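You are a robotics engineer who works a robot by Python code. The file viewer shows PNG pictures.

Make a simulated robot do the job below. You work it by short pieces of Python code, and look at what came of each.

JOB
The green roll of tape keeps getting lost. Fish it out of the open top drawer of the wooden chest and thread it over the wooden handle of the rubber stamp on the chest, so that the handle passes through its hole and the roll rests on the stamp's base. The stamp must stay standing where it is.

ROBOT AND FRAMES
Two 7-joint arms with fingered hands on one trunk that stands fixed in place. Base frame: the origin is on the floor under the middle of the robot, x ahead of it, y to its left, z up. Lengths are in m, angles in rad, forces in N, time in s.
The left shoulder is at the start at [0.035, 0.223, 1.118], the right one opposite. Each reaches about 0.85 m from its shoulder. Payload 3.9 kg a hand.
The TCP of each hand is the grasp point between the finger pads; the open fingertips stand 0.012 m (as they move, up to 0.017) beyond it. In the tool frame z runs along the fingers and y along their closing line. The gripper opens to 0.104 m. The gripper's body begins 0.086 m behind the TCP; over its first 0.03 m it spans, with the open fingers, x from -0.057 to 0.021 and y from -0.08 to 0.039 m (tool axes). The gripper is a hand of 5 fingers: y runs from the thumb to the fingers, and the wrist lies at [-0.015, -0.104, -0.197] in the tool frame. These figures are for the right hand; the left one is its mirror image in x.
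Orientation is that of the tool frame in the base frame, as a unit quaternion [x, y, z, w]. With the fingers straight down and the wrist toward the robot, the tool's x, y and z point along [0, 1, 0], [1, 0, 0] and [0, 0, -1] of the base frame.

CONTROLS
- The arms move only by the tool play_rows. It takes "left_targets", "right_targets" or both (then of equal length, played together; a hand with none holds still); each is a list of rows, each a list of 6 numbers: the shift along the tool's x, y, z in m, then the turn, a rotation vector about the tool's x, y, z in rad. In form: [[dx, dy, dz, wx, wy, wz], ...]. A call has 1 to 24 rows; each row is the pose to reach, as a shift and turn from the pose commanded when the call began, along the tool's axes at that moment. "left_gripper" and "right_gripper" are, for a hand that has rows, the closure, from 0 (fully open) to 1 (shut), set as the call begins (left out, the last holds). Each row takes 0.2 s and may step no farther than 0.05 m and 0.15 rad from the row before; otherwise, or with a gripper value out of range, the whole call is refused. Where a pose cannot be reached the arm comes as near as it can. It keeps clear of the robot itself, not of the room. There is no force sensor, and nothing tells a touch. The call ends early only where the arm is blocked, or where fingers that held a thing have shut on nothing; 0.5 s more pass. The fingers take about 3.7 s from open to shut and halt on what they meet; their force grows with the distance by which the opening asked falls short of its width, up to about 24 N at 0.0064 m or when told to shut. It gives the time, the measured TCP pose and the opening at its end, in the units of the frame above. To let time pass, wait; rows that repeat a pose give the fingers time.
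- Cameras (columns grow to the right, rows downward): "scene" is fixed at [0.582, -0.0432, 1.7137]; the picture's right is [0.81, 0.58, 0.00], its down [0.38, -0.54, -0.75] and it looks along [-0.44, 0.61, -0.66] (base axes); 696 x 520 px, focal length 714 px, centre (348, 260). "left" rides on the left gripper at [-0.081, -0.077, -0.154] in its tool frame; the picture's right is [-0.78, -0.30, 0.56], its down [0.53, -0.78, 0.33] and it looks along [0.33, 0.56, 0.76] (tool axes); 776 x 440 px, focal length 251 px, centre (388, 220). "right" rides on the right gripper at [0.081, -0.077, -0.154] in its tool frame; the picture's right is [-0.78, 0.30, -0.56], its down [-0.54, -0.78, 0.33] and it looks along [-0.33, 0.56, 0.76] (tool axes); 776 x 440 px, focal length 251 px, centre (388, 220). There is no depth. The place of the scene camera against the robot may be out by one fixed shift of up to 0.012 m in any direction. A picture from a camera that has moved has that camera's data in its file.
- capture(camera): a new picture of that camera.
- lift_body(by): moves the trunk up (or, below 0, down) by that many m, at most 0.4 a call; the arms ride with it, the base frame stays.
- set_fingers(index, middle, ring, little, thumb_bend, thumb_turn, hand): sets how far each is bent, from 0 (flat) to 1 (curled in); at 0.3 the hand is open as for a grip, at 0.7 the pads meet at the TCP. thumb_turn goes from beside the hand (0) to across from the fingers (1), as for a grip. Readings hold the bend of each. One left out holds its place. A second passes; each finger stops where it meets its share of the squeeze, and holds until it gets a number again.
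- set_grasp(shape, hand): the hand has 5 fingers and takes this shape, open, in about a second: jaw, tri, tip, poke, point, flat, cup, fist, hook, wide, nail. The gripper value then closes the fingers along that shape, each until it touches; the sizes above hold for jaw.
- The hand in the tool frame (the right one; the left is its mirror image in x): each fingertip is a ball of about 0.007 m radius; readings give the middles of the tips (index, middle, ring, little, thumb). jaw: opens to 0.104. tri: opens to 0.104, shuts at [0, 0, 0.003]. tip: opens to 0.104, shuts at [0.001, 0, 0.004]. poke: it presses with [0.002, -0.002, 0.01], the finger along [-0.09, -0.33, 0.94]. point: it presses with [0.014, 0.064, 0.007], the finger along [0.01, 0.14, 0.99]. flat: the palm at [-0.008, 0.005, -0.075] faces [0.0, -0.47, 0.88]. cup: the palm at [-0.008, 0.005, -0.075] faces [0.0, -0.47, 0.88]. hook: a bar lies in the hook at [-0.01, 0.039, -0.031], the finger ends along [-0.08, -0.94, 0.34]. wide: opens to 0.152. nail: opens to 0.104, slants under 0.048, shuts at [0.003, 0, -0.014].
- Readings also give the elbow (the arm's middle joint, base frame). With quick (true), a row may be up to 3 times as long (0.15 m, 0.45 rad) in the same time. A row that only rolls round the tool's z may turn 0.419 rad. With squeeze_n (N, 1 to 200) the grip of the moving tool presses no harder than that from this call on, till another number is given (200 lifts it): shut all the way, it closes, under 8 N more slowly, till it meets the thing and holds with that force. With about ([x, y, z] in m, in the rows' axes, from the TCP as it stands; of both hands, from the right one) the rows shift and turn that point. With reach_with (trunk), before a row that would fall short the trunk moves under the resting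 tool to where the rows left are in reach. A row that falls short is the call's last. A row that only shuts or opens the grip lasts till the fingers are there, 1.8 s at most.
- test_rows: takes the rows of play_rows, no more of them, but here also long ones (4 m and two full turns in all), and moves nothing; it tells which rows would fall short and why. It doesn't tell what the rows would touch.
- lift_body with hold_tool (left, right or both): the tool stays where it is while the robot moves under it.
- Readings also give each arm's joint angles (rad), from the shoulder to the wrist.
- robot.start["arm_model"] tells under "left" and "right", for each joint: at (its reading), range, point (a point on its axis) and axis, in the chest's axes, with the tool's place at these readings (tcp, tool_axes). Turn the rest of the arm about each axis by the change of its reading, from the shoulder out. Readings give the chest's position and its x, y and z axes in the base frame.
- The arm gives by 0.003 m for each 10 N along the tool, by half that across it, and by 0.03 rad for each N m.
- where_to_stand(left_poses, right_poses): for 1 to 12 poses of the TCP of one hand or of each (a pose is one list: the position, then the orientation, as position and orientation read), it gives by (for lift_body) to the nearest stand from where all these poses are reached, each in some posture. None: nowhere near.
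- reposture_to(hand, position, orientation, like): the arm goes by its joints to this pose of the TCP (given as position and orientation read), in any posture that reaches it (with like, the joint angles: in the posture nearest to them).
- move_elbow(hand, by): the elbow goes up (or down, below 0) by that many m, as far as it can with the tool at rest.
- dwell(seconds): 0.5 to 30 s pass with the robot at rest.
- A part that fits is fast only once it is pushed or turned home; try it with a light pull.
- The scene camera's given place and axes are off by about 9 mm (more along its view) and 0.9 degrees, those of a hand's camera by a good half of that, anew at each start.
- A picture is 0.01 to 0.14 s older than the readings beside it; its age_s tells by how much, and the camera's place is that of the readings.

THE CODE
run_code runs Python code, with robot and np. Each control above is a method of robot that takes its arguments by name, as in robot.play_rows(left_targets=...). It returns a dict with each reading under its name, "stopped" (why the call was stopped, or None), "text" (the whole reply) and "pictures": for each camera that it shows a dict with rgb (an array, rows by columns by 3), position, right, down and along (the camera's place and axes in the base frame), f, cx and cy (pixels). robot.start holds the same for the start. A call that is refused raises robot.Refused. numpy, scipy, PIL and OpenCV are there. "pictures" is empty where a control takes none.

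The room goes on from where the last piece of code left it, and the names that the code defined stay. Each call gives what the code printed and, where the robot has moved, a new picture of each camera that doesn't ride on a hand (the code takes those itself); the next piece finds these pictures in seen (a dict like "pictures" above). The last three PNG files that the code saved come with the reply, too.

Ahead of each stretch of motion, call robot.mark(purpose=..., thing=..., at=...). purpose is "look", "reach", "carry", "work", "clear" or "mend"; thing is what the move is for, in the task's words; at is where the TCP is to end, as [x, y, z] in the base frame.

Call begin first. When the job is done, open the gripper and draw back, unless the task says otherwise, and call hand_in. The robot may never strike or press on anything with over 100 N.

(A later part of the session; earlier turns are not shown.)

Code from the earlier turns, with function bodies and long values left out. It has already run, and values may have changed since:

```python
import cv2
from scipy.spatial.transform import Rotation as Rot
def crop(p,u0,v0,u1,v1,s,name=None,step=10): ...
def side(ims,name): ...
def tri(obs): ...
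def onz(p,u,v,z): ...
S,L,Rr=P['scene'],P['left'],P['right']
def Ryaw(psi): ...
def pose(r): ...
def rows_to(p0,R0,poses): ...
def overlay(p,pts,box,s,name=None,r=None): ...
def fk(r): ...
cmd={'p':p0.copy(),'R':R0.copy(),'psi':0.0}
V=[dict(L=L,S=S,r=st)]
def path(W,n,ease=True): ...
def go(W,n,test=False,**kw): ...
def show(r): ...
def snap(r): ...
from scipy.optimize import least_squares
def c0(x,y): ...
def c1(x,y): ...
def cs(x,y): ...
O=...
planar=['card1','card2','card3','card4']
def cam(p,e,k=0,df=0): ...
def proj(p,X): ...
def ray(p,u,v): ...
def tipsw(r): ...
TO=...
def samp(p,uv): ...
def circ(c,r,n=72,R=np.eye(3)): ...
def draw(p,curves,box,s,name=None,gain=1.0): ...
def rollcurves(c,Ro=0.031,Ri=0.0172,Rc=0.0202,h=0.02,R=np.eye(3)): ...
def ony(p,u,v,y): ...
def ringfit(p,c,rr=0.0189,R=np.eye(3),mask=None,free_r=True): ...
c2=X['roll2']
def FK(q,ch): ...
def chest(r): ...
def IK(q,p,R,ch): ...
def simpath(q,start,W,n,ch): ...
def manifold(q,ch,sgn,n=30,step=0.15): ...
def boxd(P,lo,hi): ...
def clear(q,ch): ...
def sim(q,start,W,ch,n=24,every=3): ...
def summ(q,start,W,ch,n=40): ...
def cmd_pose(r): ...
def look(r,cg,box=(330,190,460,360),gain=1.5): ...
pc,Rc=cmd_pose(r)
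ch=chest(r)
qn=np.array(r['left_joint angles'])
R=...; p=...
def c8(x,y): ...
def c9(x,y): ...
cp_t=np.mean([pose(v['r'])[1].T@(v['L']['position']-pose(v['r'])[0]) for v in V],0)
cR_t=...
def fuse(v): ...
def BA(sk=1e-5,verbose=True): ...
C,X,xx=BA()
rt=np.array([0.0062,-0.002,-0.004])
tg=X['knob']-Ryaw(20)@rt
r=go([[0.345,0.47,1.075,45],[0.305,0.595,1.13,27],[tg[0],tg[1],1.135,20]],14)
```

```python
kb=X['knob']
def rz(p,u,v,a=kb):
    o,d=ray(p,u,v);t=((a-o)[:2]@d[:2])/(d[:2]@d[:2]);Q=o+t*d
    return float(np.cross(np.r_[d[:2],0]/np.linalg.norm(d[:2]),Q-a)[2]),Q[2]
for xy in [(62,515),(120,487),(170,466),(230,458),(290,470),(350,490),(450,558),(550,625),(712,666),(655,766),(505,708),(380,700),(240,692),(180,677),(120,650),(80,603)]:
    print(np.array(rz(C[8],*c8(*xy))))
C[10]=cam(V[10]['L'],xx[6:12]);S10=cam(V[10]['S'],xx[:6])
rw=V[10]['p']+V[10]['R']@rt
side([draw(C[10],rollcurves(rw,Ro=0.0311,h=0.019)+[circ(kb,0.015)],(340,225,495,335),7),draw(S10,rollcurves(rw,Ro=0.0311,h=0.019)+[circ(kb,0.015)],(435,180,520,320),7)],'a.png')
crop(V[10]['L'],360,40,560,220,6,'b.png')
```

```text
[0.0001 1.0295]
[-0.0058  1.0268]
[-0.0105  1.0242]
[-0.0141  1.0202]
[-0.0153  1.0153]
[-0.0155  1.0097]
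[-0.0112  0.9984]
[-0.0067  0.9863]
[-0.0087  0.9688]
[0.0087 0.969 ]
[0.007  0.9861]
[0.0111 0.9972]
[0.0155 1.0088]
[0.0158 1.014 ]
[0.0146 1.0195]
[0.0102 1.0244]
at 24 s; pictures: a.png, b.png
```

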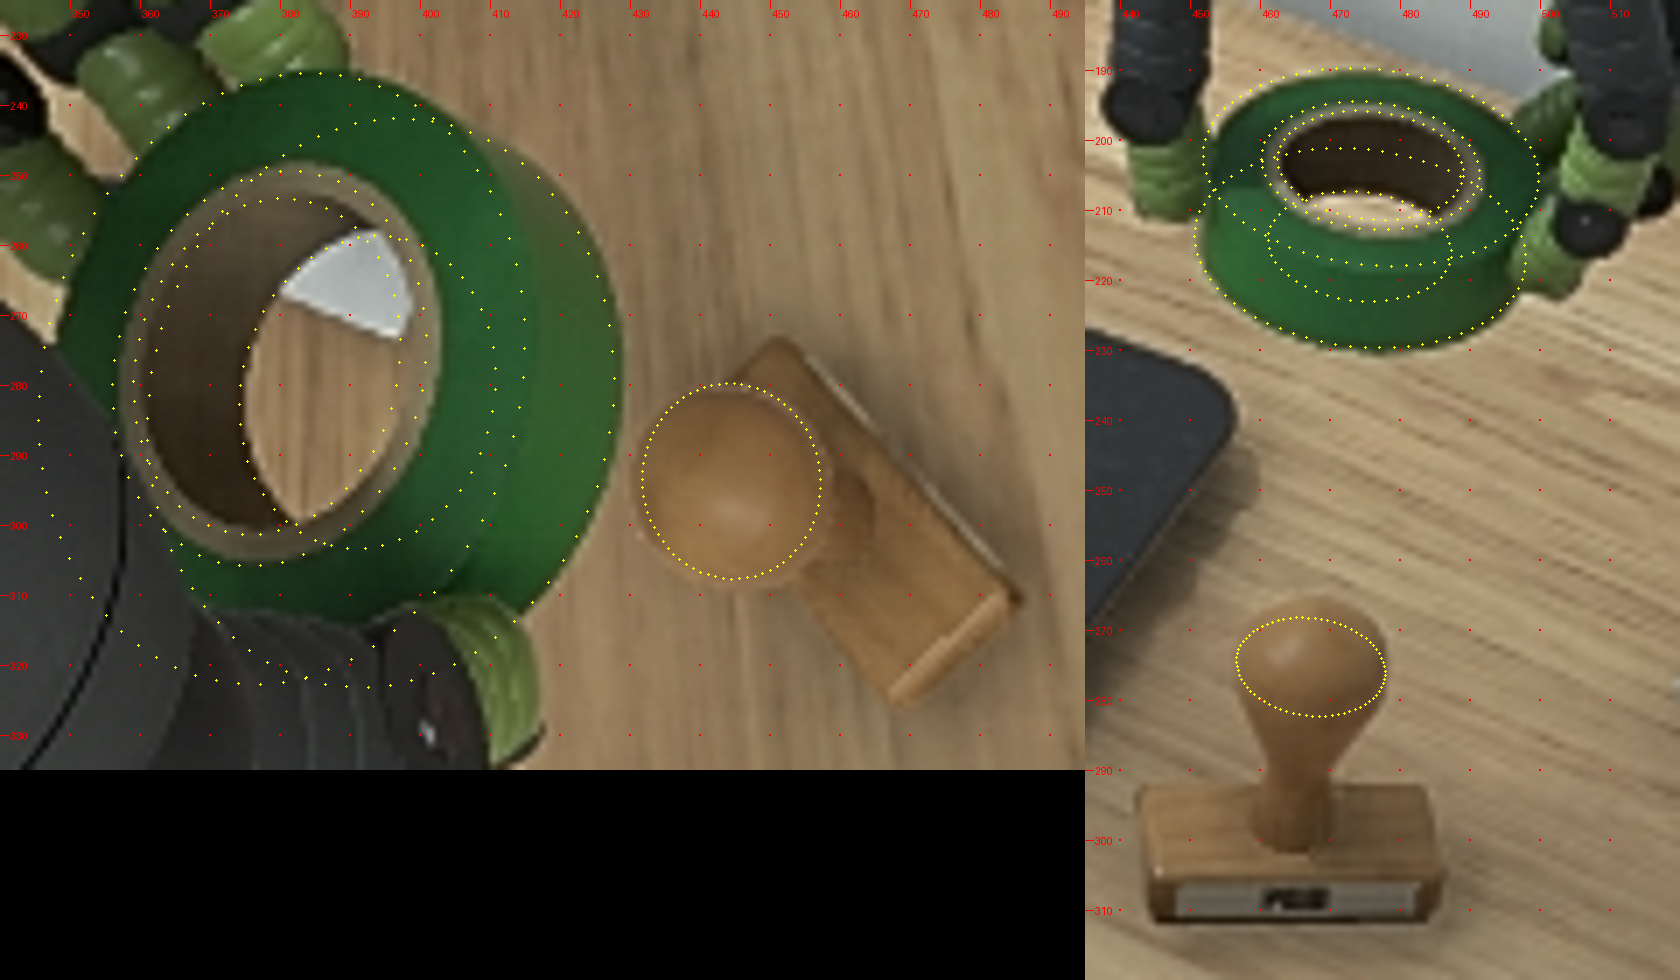

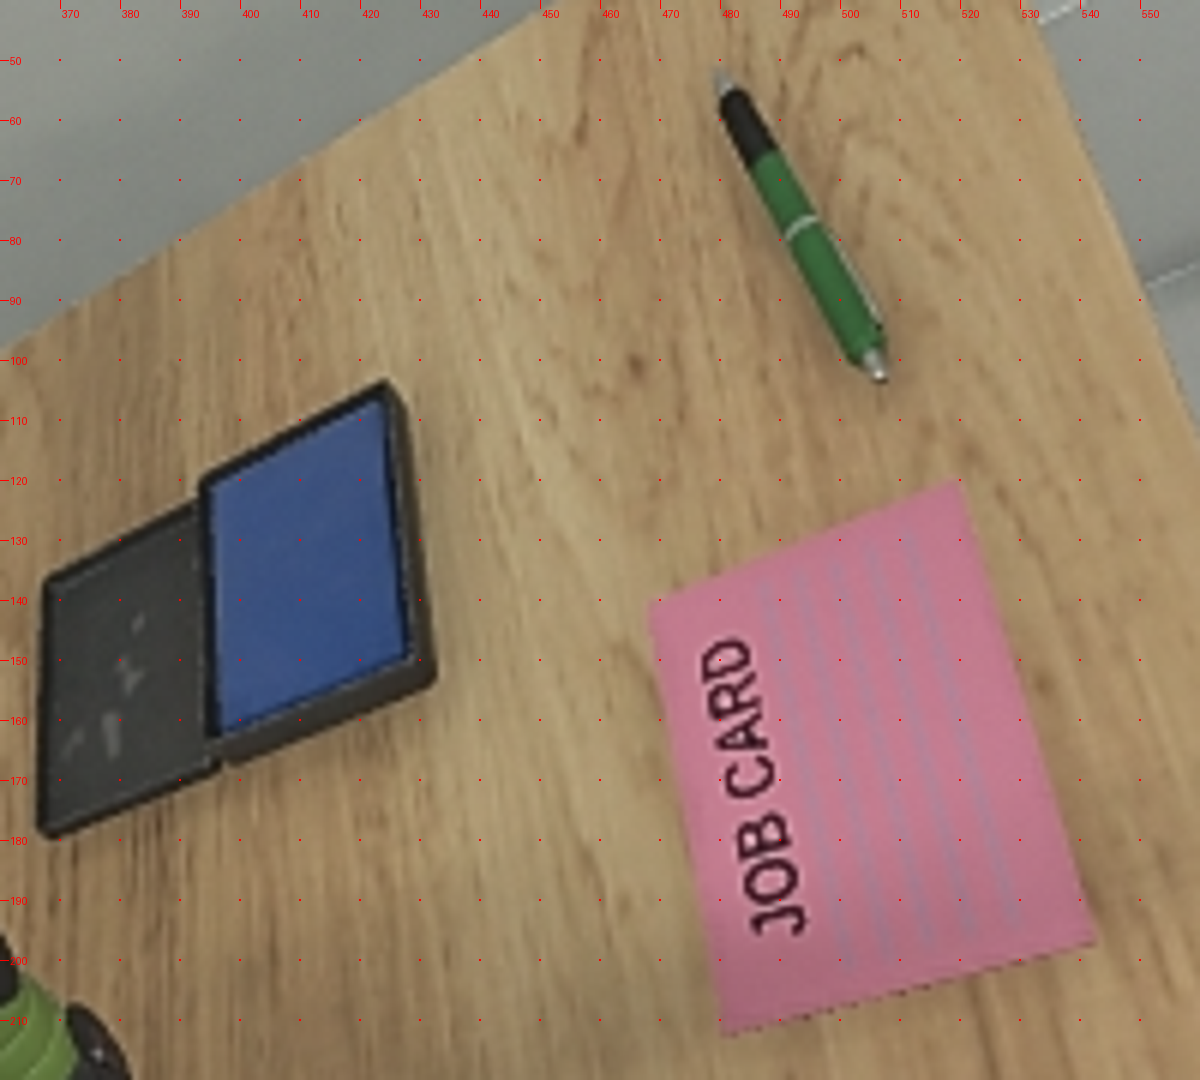

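```python
def c10(x,y): return (360+x/6,40+y/6)
O['card1'][10]=c10(724,1038);O['card2'][10]=c10(646,604);O['card3'][10]=c10(958,477);O['card4'][10]=c10(1098,940)
O['penend'][10]=c10(881,381);O['penring'][10]=c10(798,224);O['pad'][10]=c10(210,487);O['g2'][10]=(340+400/7,225+342/7)
O['knob'][10]=(444.9,294.3,0.3);O['knob'][8]=(*proj(C[8],kb+[0,0,0.0002]),0.5)
C,X,xx=BA(verbose=False);kb=X['knob'];print(kb,proj(C[10],kb))
def edgepts(p,c,R,rad,dz,sgn,chan,keep,w=2.0):
    P3=circ(c-R[:,2]*dz,rad,120,R);uv=proj(p,P3);t=np.roll(uv,-1,0)-np.roll(uv,1,0);n=np.c_[t[:,1],-t[:,0]];n/=np.linalg.norm(n,axis=1)[:,None]
    n*=np.sign(((uv-uv.mean(0))*n).sum(1))[:,None]
    s=np.linspace(-w,w,41);f=lambda o:samp(p,uv[:,None]+(s+o)[None,:,None]*n[:,None])@np.array(chan)
    g=sgn*(f(.6)-f(-.6));k=g.argmax(1);out=[]
    for j in range(120):
        if 2<k[j]<38 and g[j,k[j]]>10 and keep(P3[j],uv[j]):
            wv=np.maximum(g[j]-0.6*g[j,k[j]],0);out.append(uv[j]+n[j]*(wv@s)/wv.sum())
    return np.array(out).reshape(-1,2)
def rollfit(views,c,tilt=(0,0),rads=(0.0204,0.0173,0.0310),h=0.019,freer=True):
    x=np.r_[c,tilt,rads]
    for it in range(4):
        c=x[:3];R=Rot.from_rotvec([x[3],x[4],0]).as_matrix();E=[]
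        for p in views:
            vd=(p['position']-c);vd/=np.linalg.norm(vd);hand=p['f']<300
            vis=(lambda P,uv:not(uv[0]<364 and uv[1]>272) and uv[1]<307) if hand else (lambda P,uv:True)
            def through(P,uv):
                d=p['position']-P;Q=P+d*(h/(d@R[:,2]));return np.linalg.norm(Q-c)<0.0150
            hd=np.r_[vd[:2],0]/np.linalg.norm(vd[:2])
            near=lambda P,uv:(P-c)@hd>0.012 and vis(P,uv)
            for ri,dz,sg,kp in [(0,0,-1,vis),(1,0,1,lambda P,uv:(P-c)@hd<-0.002 and vis(P,uv)),(1,h,-1,through),(2,h,1,near)]:
                e=edgepts(p,c,R,x[5+ri],dz,sg,[1,0,0],kp,2.0 if hand else 1.5)
                if len(e):E.append((p,ri,dz,np.array([ray(p,*q)[1] for q in e]),1/0.0002 if hand else 1/0.0004))
        def res(x):
            R=Rot.from_rotvec([x[3],x[4],0]).as_matrix();n=R[:,2];o=[(x[5:]-rads)/(0.0003 if freer else 1e-6)]
            for p,ri,dz,D,w in E:
                cc=x[:3]-n*dz;t=((cc-p['position'])@n)/(D@n);Q=p['position']+D*t[:,None]
                o.append((np.linalg.norm(Q-cc,axis=1)-x[5+ri])*w)
            return np.concatenate(o)
        s=least_squares(res,x,loss='soft_l1',x_scale=0.001);x=s.x
    R=Rot.from_rotvec([x[3],x[4],0]).as_matrix()
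    print('top',x[:3],'mid',x[:3]-R[:,2]*h/2,'tilt deg',np.degrees(x[3:5]),'r',x[5:],'rms',np.sqrt(np.mean(s.fun**2)),[len(e[3]) for e in E])
    return x,R
S10=cam(V[10]['S'],xx[:6])
rollfit([C[10]],rw,freer=False)
xr,Rr_=rollfit([C[10],S10],rw)
print('offset',xr[:3]-Rr_[:,2]*0.0095-kb,'tcp fused',V[10]['p'],'cmd',cmd['p'],'view corr',xx[14+60:20+60])
side([draw(C[10],rollcurves(xr[:3],xr[7],xr[6],xr[5],0.019,Rr_)+[circ(kb,0.0156)],(340,225,495,335),7),draw(S10,rollcurves(xr[:3],xr[7],xr[6],xr[5],0.019,Rr_)+[circ(kb,0.0156)],(435,180,520,320),7)],'a.png')
```

```text
cost 801.2021284064659 
S [ 0.0183 -0.0171 -0.0009  0.0115  0.0176  0.0111] 
L [-0.0125  0.0006  0.0046 -0.0005 -0.0058  0.006 ] [0.002  0.0017 0.002  0.0008 0.0008 0.0012] k [ 0. -0.] [0. 0.]
[0.2734 0.6756 1.0112] [444.6195 296.5612]
top [0.2776 0.6733 1.1371] mid [0.2775 0.6735 1.1276] tilt deg [1.0662 0.9441] r [0.0204 0.0173 0.031 ] rms 0.5274037100144373 [99, 20, 42, 31]
top [0.2756 0.6681 1.1438] mid [0.2755 0.6685 1.1343] tilt deg [2.562 0.353] r [0.0197 0.0166 0.0298] rms 1.9009763345610735 [64, 16, 43, 24, 119, 55, 24, 43]
offset [ 0.0021 -0.0071  0.1231] tcp fused [0.2774 0.6661 1.136 ] cmd [0.2783 0.6673 1.135 ] view corr [ 0.0037  0.0007  0.0037  0.0006 -0.0003  0.0016]
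at 24 s; pictures: a.png
```

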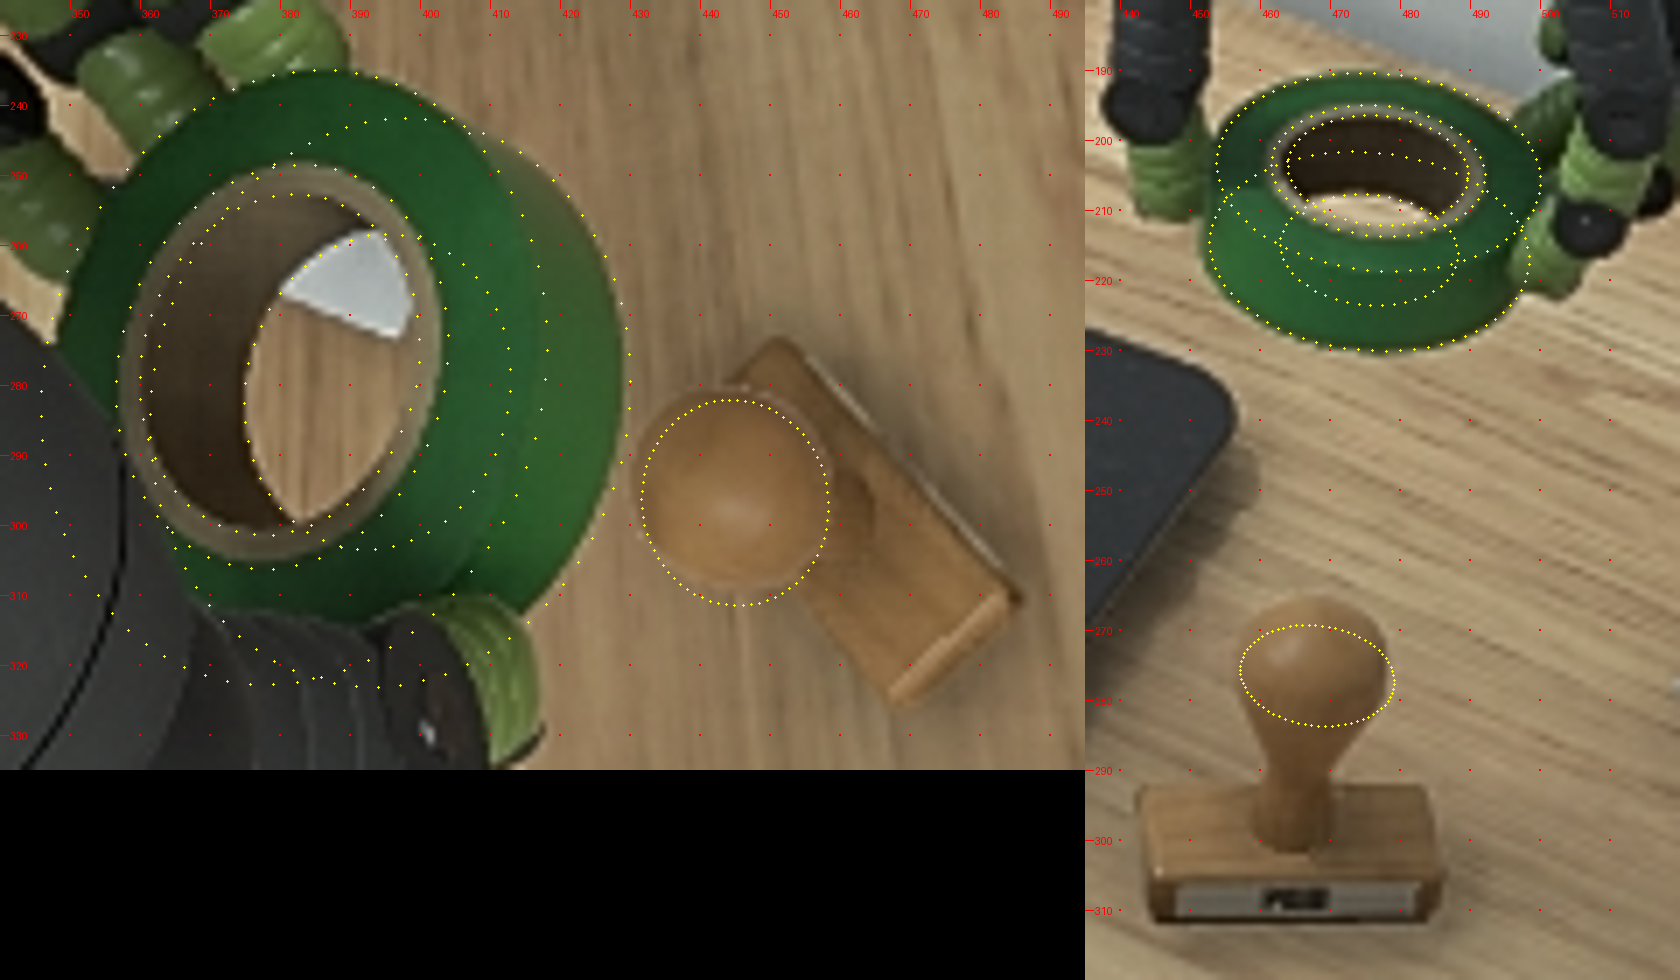

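```python
del O['g2'][10]
C,X,xx=BA(verbose=True);kb=X['knob'];print(kb,proj(C[10],kb))
S10=cam(V[10]['S'],xx[:6])
rollfit([C[10]],rw,freer=False)
xr,Rr_=rollfit([C[10],S10],rw)
print('offset',xr[:3]-Rr_[:,2]*0.0095-kb,'tcp fused',V[10]['p'],'cmd',cmd['p'],'view corr',xx[14+60:20+60])
side([draw(C[10],rollcurves(xr[:3],xr[7],xr[6],xr[5],0.019,Rr_)+[circ(kb,0.0156)],(340,225,495,335),7),draw(S10,rollcurves(xr[:3],xr[7],xr[6],xr[5],0.019,Rr_)+[circ(kb,0.0156)],(435,180,520,320),7)],'a.png')
```

```text
cost 37.19691693973573 
S [ 0.0069 -0.0116  0.0032  0.0063  0.0079  0.0132] 
L [ 0.0018  0.0037  0.0043  0.0007 -0.0021  0.0024] [0.0021 0.0017 0.002  0.0008 0.0008 0.0012] k [-0. -0.] [0. 0.]
card1 [0.386  0.6309 0.9535] [0.0007 0.0009 0.0014] {'S': [-0.2, 0.3], 0: [-0.0, 0.3], 8: [-0.2, -0.0], 10: [-0.2, -0.3]}
card2 [0.5133 0.6304 0.9536] [0.0008 0.0009 0.0014] {'S': [0.1, 0.1], 0: [-0.2, 0.3], 1: [0.6, -0.1], 9: [-0.4, 0.4], 10: [-0.1, -0.2]}
card3 [0.5135 0.5545 0.9536] [0.0007 0.0008 0.0014] {'S': [-0.3, 0.3], 0: [-0.5, -0.0], 1: [-0.1, 0.0], 9: [0.0, 0.0], 10: [-0.1, -0.1]}
card4 [0.3866 0.5543 0.9536] [0.0006 0.0008 0.0013] {'S': [-0.2, -0.3], 0: [-0.2, 0.4], 8: [0.2, -0.2], 10: [0.2, -0.2]}
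gtip [0.3737 0.8701 0.9635] [0.0011 0.0017 0.0017] {'S': [0.2, 0.0], 0: [-0.0, -0.1], 1: [-0.1, 0.1], 8: [-0.2, 0.2], 9: [0.2, -0.0]}
g1 [0.3182 0.7662 0.9612] [0.001  0.0013 0.0015] {'S': [-0.1, 0.0], 0: [0.1, -0.1], 8: [0.1, 0.2], 9: [-0.4, -0.5]}
g2 [0.3459 0.7566 0.9532] [0.0009 0.0013 0.0015] {'S': [-0.2, 0.0], 0: [-0.2, 0.2], 8: [-0.2, 0.2], 9: [0.5, -0.6]}
penend [0.5491 0.5646 0.9561] [0.0007 0.0009 0.0015] {'S': [-0.1, -0.1], 0: [0.1, -0.2], 1: [-0.2, 0.0], 9: [0.3, -0.0], 10: [-0.2, 0.0]}
penring [0.6091 0.5718 0.9582] [0.0008 0.001  0.0015] {'S': [0.7, -0.2], 0: [0.1, -0.1], 1: [-0.1, 0.1], 9: [-0.3, -0.0], 10: [1.0, 0.5]}
penblk [0.6741 0.581  0.9575] [0.0019 0.0017 0.002 ] {0: [-0.0, -0.0], 1: [-0.0, 0.0]}
pad [0.6181 0.7573 0.9662] [0.0012 0.0014 0.0017] {0: [0.3, -0.2], 1: [-0.1, -0.2], 9: [-0.0, 0.3], 10: [-0.3, -0.1]}
roll [0.2589 0.4887 0.7889] [0.0008 0.0009 0.0015] {'S': [-0.0, -0.0], 0: [0.0, -0.0], 1: [0.0, 0.0], 2: [0.0, -0.0]}
knob [0.2738 0.672  1.0127] [0.0007 0.0009 0.0014] {'S': [-0.1, 0.2], 0: [0.2, -0.2], 10: [-0.2, 0.1], 8: [-0.1, -0.1]}
lab1 [0.262  0.6461 0.9653] [0.0009 0.0016 0.0014] {'S': [0.4, 0.2], 2: [-0.5, 0.3], 8: [0.2, -0.2]}
lab2 [0.3025 0.6757 0.9655] [0.0009 0.0016 0.0014] {'S': [-0.3, -0.1], 2: [-0.3, 0.1], 8: [0.3, -0.3]}
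roll2 [0.3514 0.4504 0.7889] [0.0007 0.0008 0.0015] {'S': [0.0, -0.1], 3: [0.0, 0.0], 4: [0.0, 0.0], 5: [-0.0, 0.0], 6: [0.0, 0.0]}
[0.2738 0.672  1.0127] [444.6928 294.4099]
top [0.2743 0.6701 1.1396] mid [0.2743 0.6702 1.1301] tilt deg [0.8311 0.3342] r [0.0204 0.0173 0.031 ] rms 0.5248847009217125 [98, 22, 42, 30]
top [0.2742 0.6698 1.1402] mid [0.2741 0.6699 1.1307] tilt deg [0.9152 0.2727] r [0.0203 0.0171 0.0309] rms 0.7619186820230458 [98, 22, 42, 30, 118, 55, 25, 45]
offset [ 0.0004 -0.0021  0.118 ] tcp fused [0.2774 0.6661 1.136 ] cmd [0.2783 0.6673 1.135 ] view corr [ 0.0007  0.0003  0.0005 -0.     -0.0004 -0.0002]
at 24 s; pictures: a.png
```

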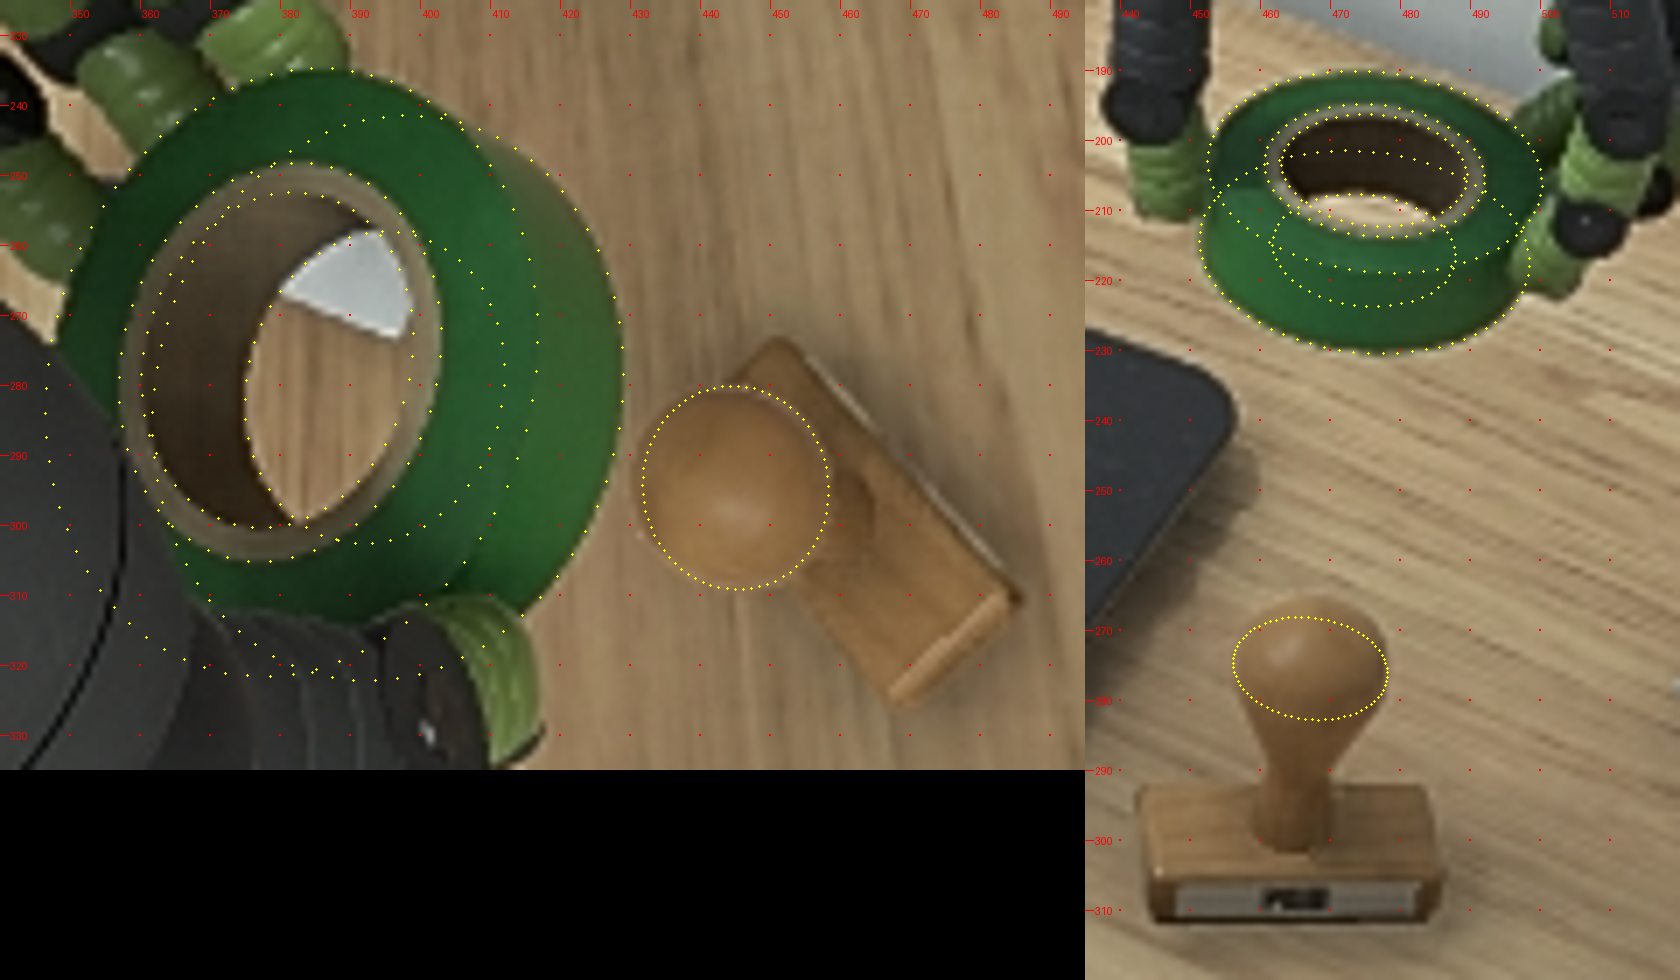

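```python
robot.mark(purpose='carry',thing='green roll of tape',at=[0.2779,0.6692,0.984])
r=go([[0.2779,0.6692,1.047,20]],7)
def meas(r):
    snap(r);fuse(V[-1]);i=len(V)-1
    C[i]=cam(V[i]['L'],xx[6:12]);Si=cam(V[i]['S'],xx[:6]);rw=V[i]['p']+V[i]['R']@np.array([0.005,-0.0017,-0.004])
    rollfit([C[i]],rw,rads=(0.0203,0.0172,0.0309),freer=False)
    xr,Rq=rollfit([C[i],Si],rw)
    print(i,'offset',xr[:3]-Rq[:,2]*0.0095-kb,'bottom z',xr[2]-0.019,'tcp fused',V[i]['p'],'cmd',cmd['p'])
    cv=rollcurves(xr[:3],xr[7],xr[6],xr[5],0.019,Rq)[1:4]+[np.array([X['lab1'],X['lab2'],kb+[0,0,0.0165]])]
    side([draw(C[i],cv,(340,225,470,335),7),draw(Si,cv,(425,220,515,325),9)],'a.png')
    return xr,Rq
if r:
    meas(r);crop(V[-1]['L'],360,0,580,180,6,'b.png')
```

```text
stopped None
clock: 25.3
left_position: [0.2763, 0.6691, 1.047]
left_orientation: [0.571, 0.821, 0.003, -0.004]
left_opening: 0.0524
left_shape: jaw
left_bend: [0.51, 0.5, 0.55, 0.55, 0.51, 0.99]
left_fingertips: [[-0.006, 0.0319, 0.0035], [0.0105, 0.0334, 0.0038], [0.0272, 0.0279, 0.0007], [0.0424, 0.0291, -0.0115], [-0.0011, -0.0372, 0.0034]]
left_joint angles: [1.18, 2.0, -1.433, 1.682, 1.662, -0.689, 0.054]
left_elbow: [-0.0987, 0.5293, 1.3165]
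left joints allow a turn about the tool's z of: [2.094, -2.094]
trunk travel left (down, up): [-0.382, 0.009]
chest position: [-0.0305, 0.0046, 1.2682]
chest axes: [[1.0, 0.0, -0.0004], [0.0, 1.0, -0.0029], [0.0004, 0.0029, 1.0]]
{'position': array([0.2337, 0.5643, 1.2013]), 'right': array([-0.0105, -0.8258, -0.564 ]), 'down': array([-0.9156,  0.2345, -0.3264]), 'along': array([ 0.4018,  0.513 , -0.7585]), 'f': 251.1, 'cx': 388.0, 'cy': 220.0, 'age_s': 0.023}
top [0.2731 0.6725 1.0519] mid [0.273  0.6726 1.0424] tilt deg [0.8245 0.6305] r [0.0203 0.0172 0.0309] rms 0.7399525254428779 [99, 32, 42, 29]
top [0.2734 0.6734 1.0507] mid [0.2733 0.6735 1.0412] tilt deg [0.5695 0.7109] r [0.0205 0.0173 0.0311] rms 1.1476538465901454 [98, 32, 42, 30, 119, 55, 29, 44]
11 offset [-0.0005  0.0016  0.0285] bottom z 1.0317092486999015 tcp fused [0.2766 0.6688 1.0476] cmd [0.2779 0.6692 1.047 ]
at 25 s; pictures: scene, l.png, a.png, b.png
```

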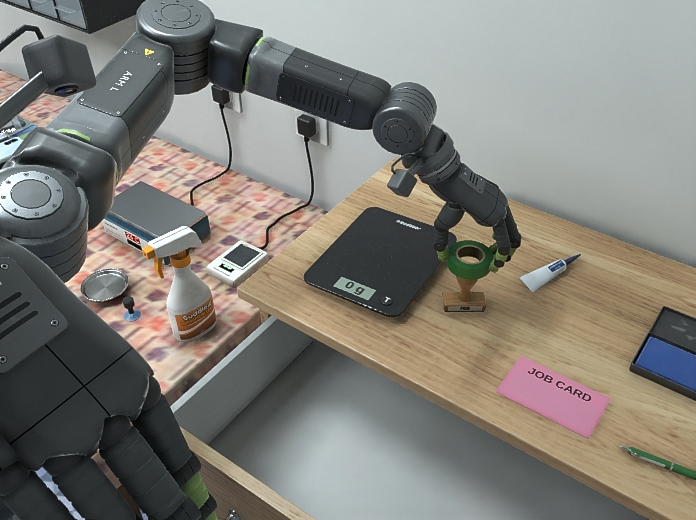

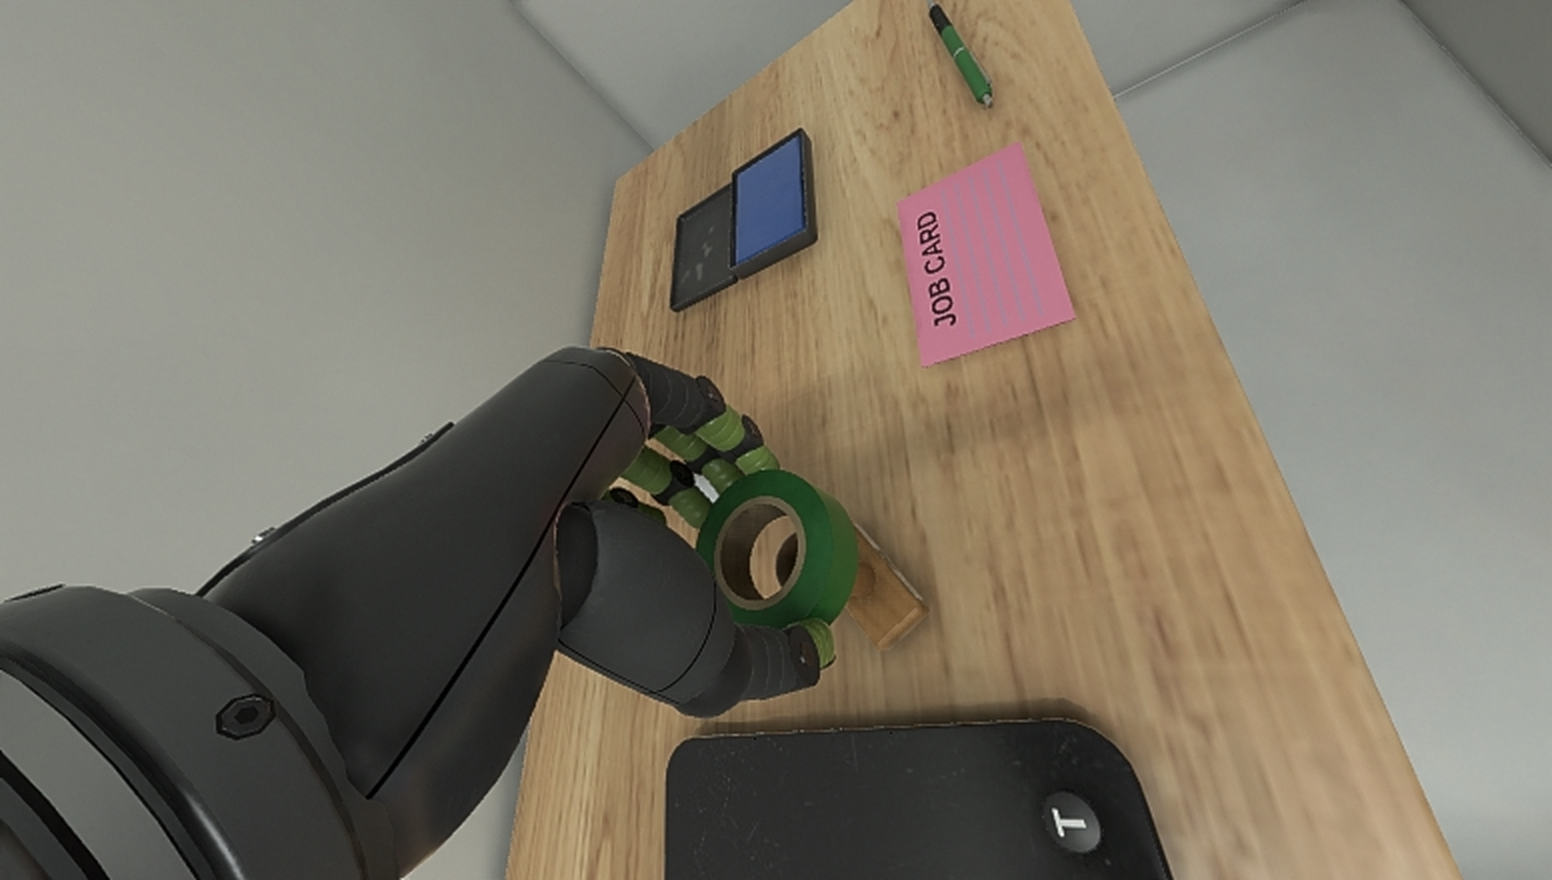

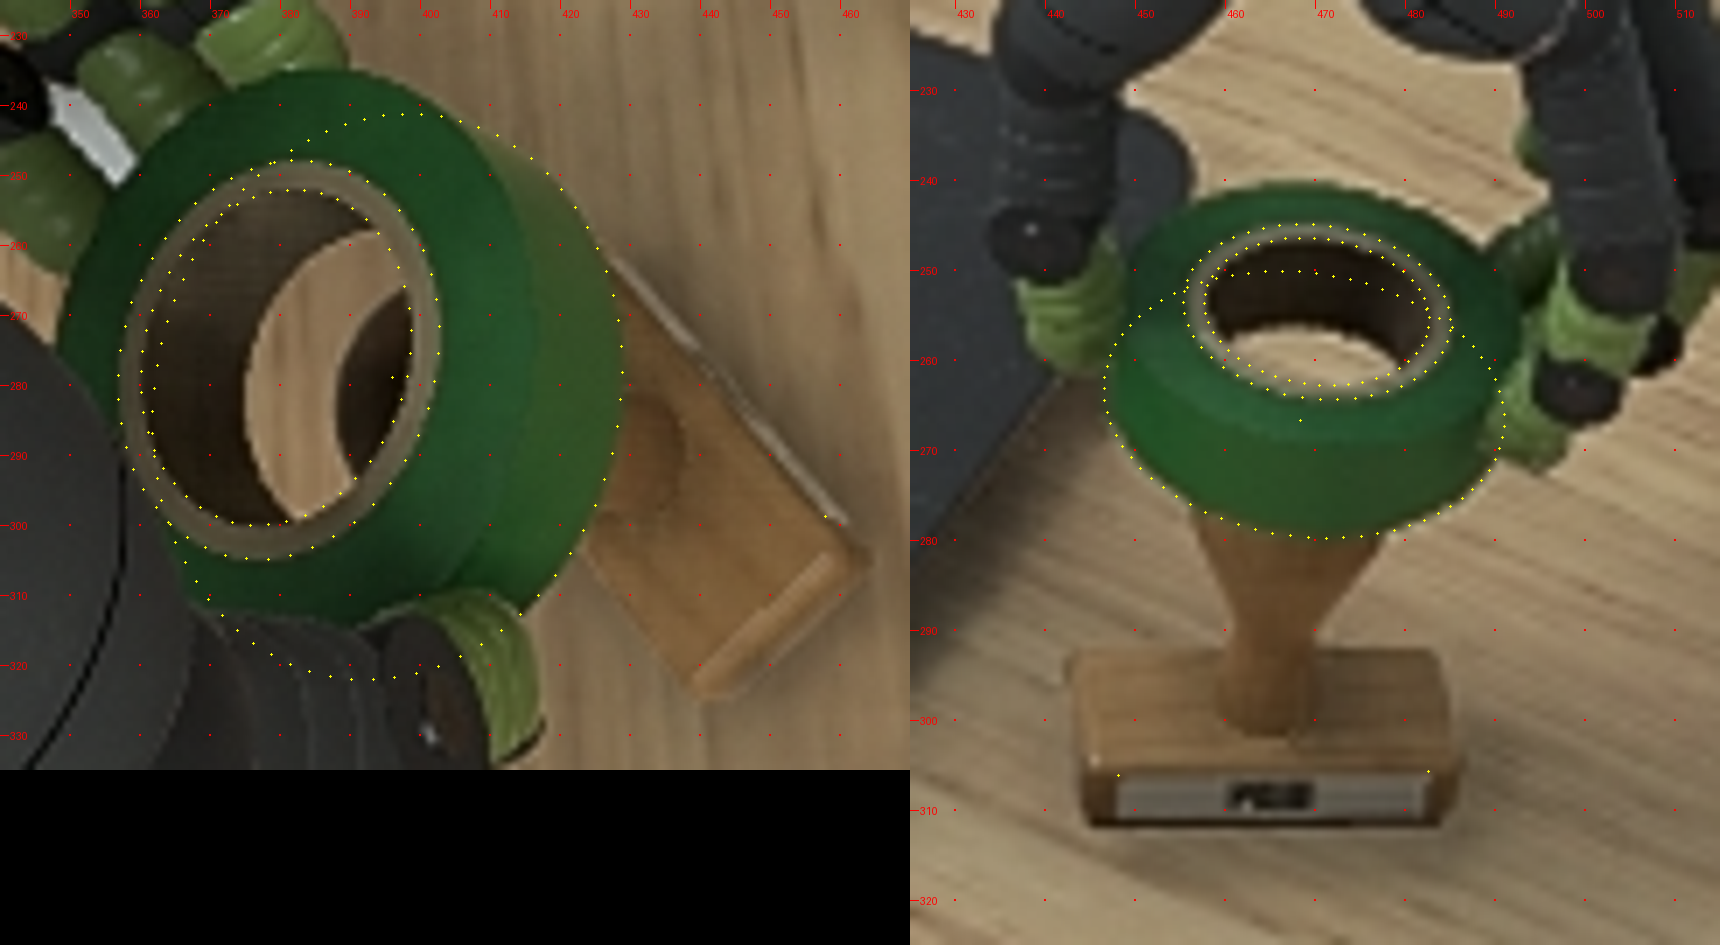

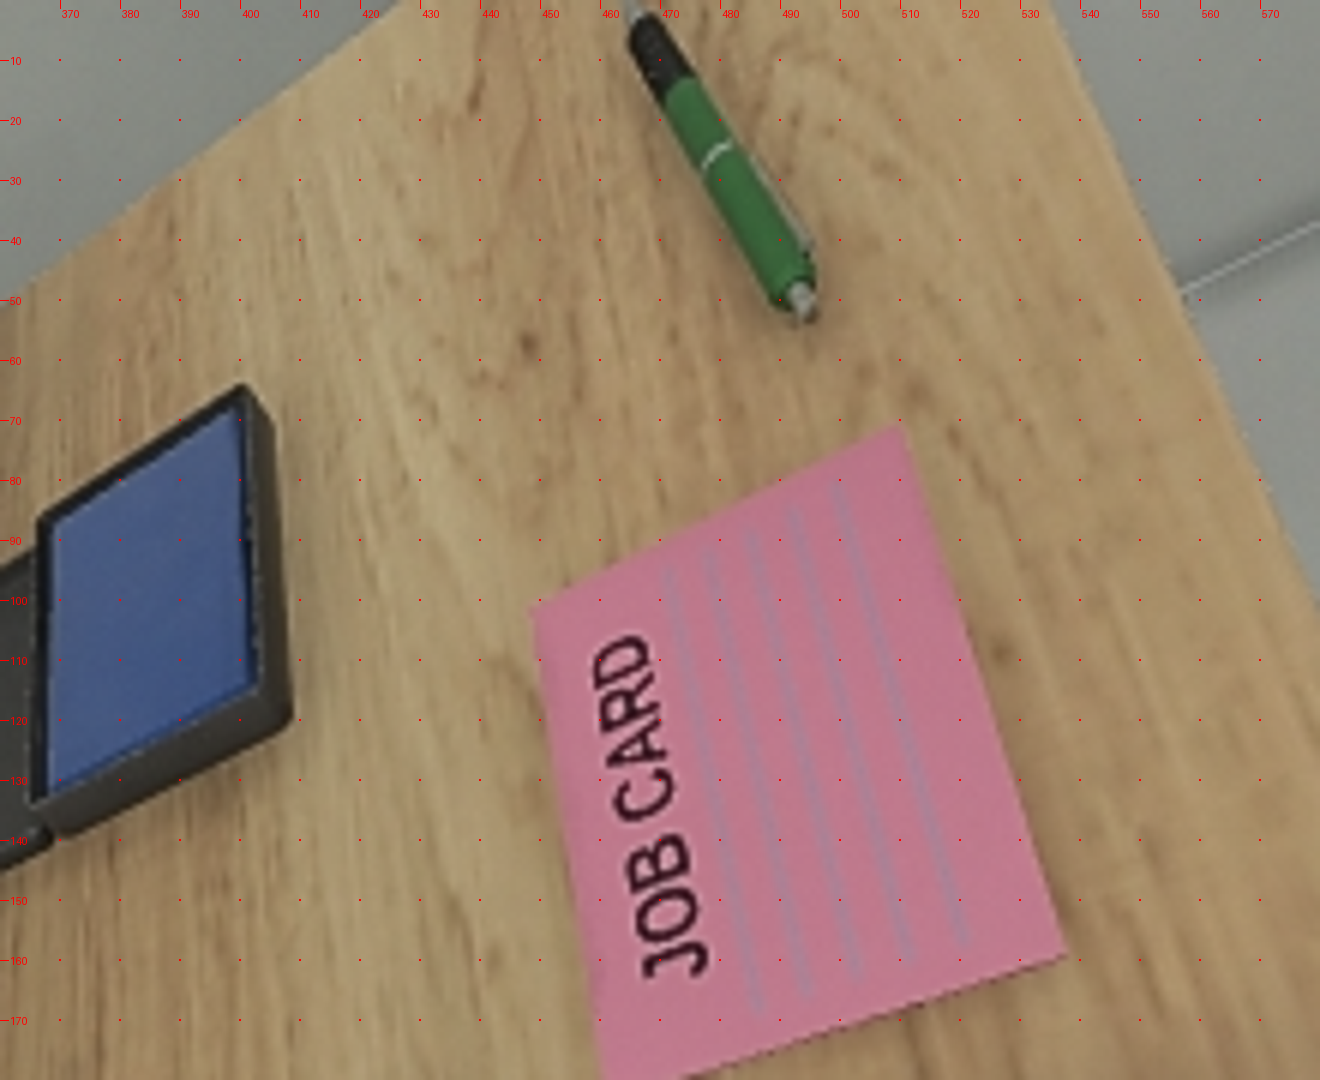

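```python
zt=X['card1'][2]-0.0003
def ortho(p,x0=0.2,x1=0.62,y0=0.51,y1=0.76,d=0.001):
    xs,ys=np.meshgrid(np.arange(x0,x1,d),np.arange(y0,y1,d));P3=np.stack([xs,ys,0*xs+zt],-1)
    uv=proj(p,P3);I=samp(p,uv).mean(-1).astype(np.float32)
    return I-cv2.GaussianBlur(I,(0,0),5),P3,uv
def refine(i,ref=10):
    A,P3,uva=ortho(C[ref]);p=C[i]
    for it in range(2):
        B,_,uvb=ortho(p);Xs=[];us=[]
        for yy in range(24,A.shape[0]-24,14):
            for xq in range(24,A.shape[1]-24,14):
                Pq=P3[yy,xq]
                if Pq[1]>0.62 and Pq[0]<0.37 or Pq[1]>0.67: continue
                if uvb[yy,xq,1]<25 or uvb[yy,xq,1]>410: continue
                m=cv2.matchTemplate(B[yy-22:yy+23,xq-22:xq+23],A[yy-17:yy+18,xq-17:xq+18],cv2.TM_CCOEFF_NORMED)
                j,k=np.unravel_index(m.argmax(),m.shape)
                if m.max()<0.65 or not(0<j<10 and 0<k<10):continue
                dy=j-5+0.5*(m[j-1,k]-m[j+1,k])/(m[j-1,k]-2*m[j,k]+m[j+1,k]);dx=k-5+0.5*(m[j,k-1]-m[j,k+1])/(m[j,k-1]-2*m[j,k]+m[j,k+1])
                Xs.append(Pq);us.append(proj(p,Pq+[dx*.001,dy*.001,0]))
        Xs=np.array(Xs);us=np.array(us)
        s=least_squares(lambda e:np.r_[((proj(cam(C[i],e),Xs)-us)/0.3).ravel(),e/([.002]*3+[.001]*3)],np.zeros(6),loss='soft_l1',x_scale=0.001)
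        p=cam(C[i],s.x)
    print('refine',len(Xs),s.x,np.std(s.fun)*0.3);return p
C[11]=refine(11);S11=cam(V[11]['S'],xx[:6]);rw=np.array([0.2733,0.673,1.051])
a,Ra=rollfit([C[11]],rw,rads=(0.0203,0.0172,0.0309),freer=False);print(a[:3]-Ra[:,2]*0.0095-kb)
a,Ra=rollfit([C[11],S11],rw);print(a[:3]-Ra[:,2]*0.0095-kb)
prof=[(0.0087,0.969),(0.0069,0.986),(0.0111,0.998),(0.0155,1.009),(0.0156,1.0145),(0.0143,1.020),(0.0103,1.0243),(0.0058,1.0268)]
hc=[circ([kb[0],kb[1],z-0.0003],rr,36) for rr,z in prof]
side([draw(C[11],hc,(370,245,470,335),8,gain=1.3),draw(S11,hc[:4],(435,240,505,320),9)],'a.png')
```

```text
refine 236 [-0.0005  0.0005  0.0012 -0.0005 -0.0013 -0.    ] 0.36161838134817076
top [0.2742 0.6725 1.0525] mid [0.2741 0.6726 1.043 ] tilt deg [0.8336 0.6926] r [0.0203 0.0172 0.0309] rms 0.773389109647432 [99, 32, 43, 30]
[0.0003 0.0007 0.0304]
top [0.2743 0.673  1.0517] mid [0.2742 0.6731 1.0422] tilt deg [0.7349 0.4123] r [0.0204 0.0173 0.0309] rms 1.03065919334428 [99, 32, 42, 30, 119, 55, 29, 44]
[0.0005 0.0011 0.0296]
at 25 s; pictures: a.png
```

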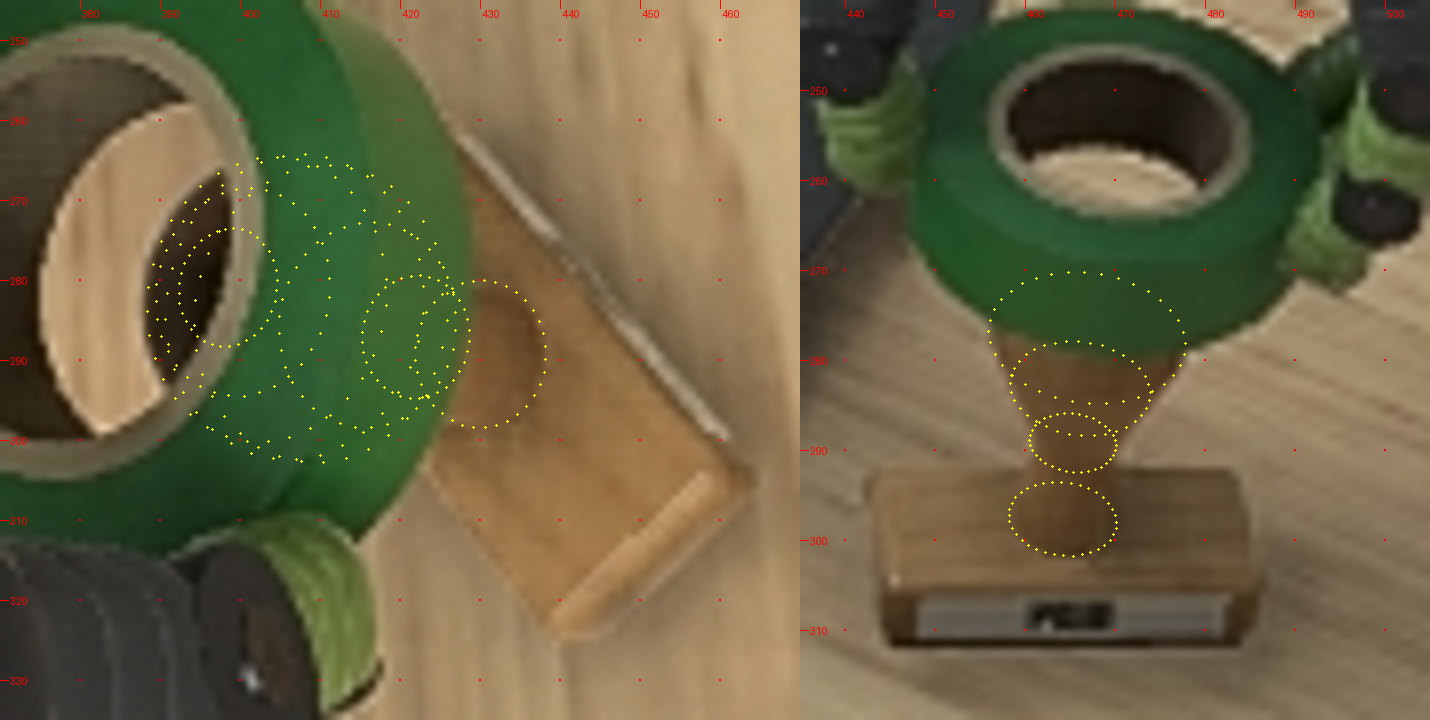

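```python
robot.mark(purpose='carry',thing='green roll of tape',at=[0.2776,0.6683,0.984])
r=go([[0.2776,0.6683,1.039,20],[0.2776,0.6683,1.022,20]],6)
if r: meas(r)
```

```text
stopped None
clock: 26.8
left_position: [0.2759, 0.6688, 1.0242]
left_orientation: [0.57, 0.821, 0.003, -0.004]
left_opening: 0.0524
left_shape: jaw
left_bend: [0.51, 0.5, 0.55, 0.55, 0.51, 0.99]
left_fingertips: [[-0.006, 0.0319, 0.0035], [0.0105, 0.0334, 0.0038], [0.0272, 0.0279, 0.0007], [0.0424, 0.0291, -0.0115], [-0.0011, -0.0372, 0.0034]]
left_joint angles: [1.168, 1.984, -1.499, 1.677, 1.649, -0.611, 0.063]
left_elbow: [-0.0929, 0.533, 1.3166]
left joints allow a turn about the tool's z of: [2.618, -3.142]
trunk travel left (down, up): [-0.382, 0.009]
chest position: [-0.0306, 0.0045, 1.2682]
chest axes: [[1.0, 0.0, -0.0004], [0.0, 1.0, -0.0028], [0.0004, 0.0028, 1.0]]
{'position': array([0.2321, 0.5641, 1.1773]), 'right': array([-0.0097, -0.8249, -0.5651]), 'down': array([-0.9154,  0.2348, -0.327 ]), 'along': array([ 0.4024,  0.5142, -0.7574]), 'f': 251.1, 'cx': 388.0, 'cy': 220.0, 'age_s': 0.045}
top [0.2721 0.6723 1.0287] mid [0.2719 0.6725 1.0192] tilt deg [1.2464 0.9496] r [0.0203 0.0172 0.0309] rms 1.1843606546303216 [98, 37, 10, 30]
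top [0.2726 0.6736 1.0266] mid [0.2725 0.6737 1.0171] tilt deg [0.862  0.0896] r [0.0205 0.0174 0.0311] rms 1.1954966851535347 [99, 38, 8, 31, 120, 55, 42]
12 offset [-0.0012  0.0018  0.0044] bottom z 1.0075967237032055 tcp fused [0.2756 0.6687 1.0243] cmd [0.2776 0.6683 1.022 ]
at 27 s; pictures: scene, l.png, a.png
```

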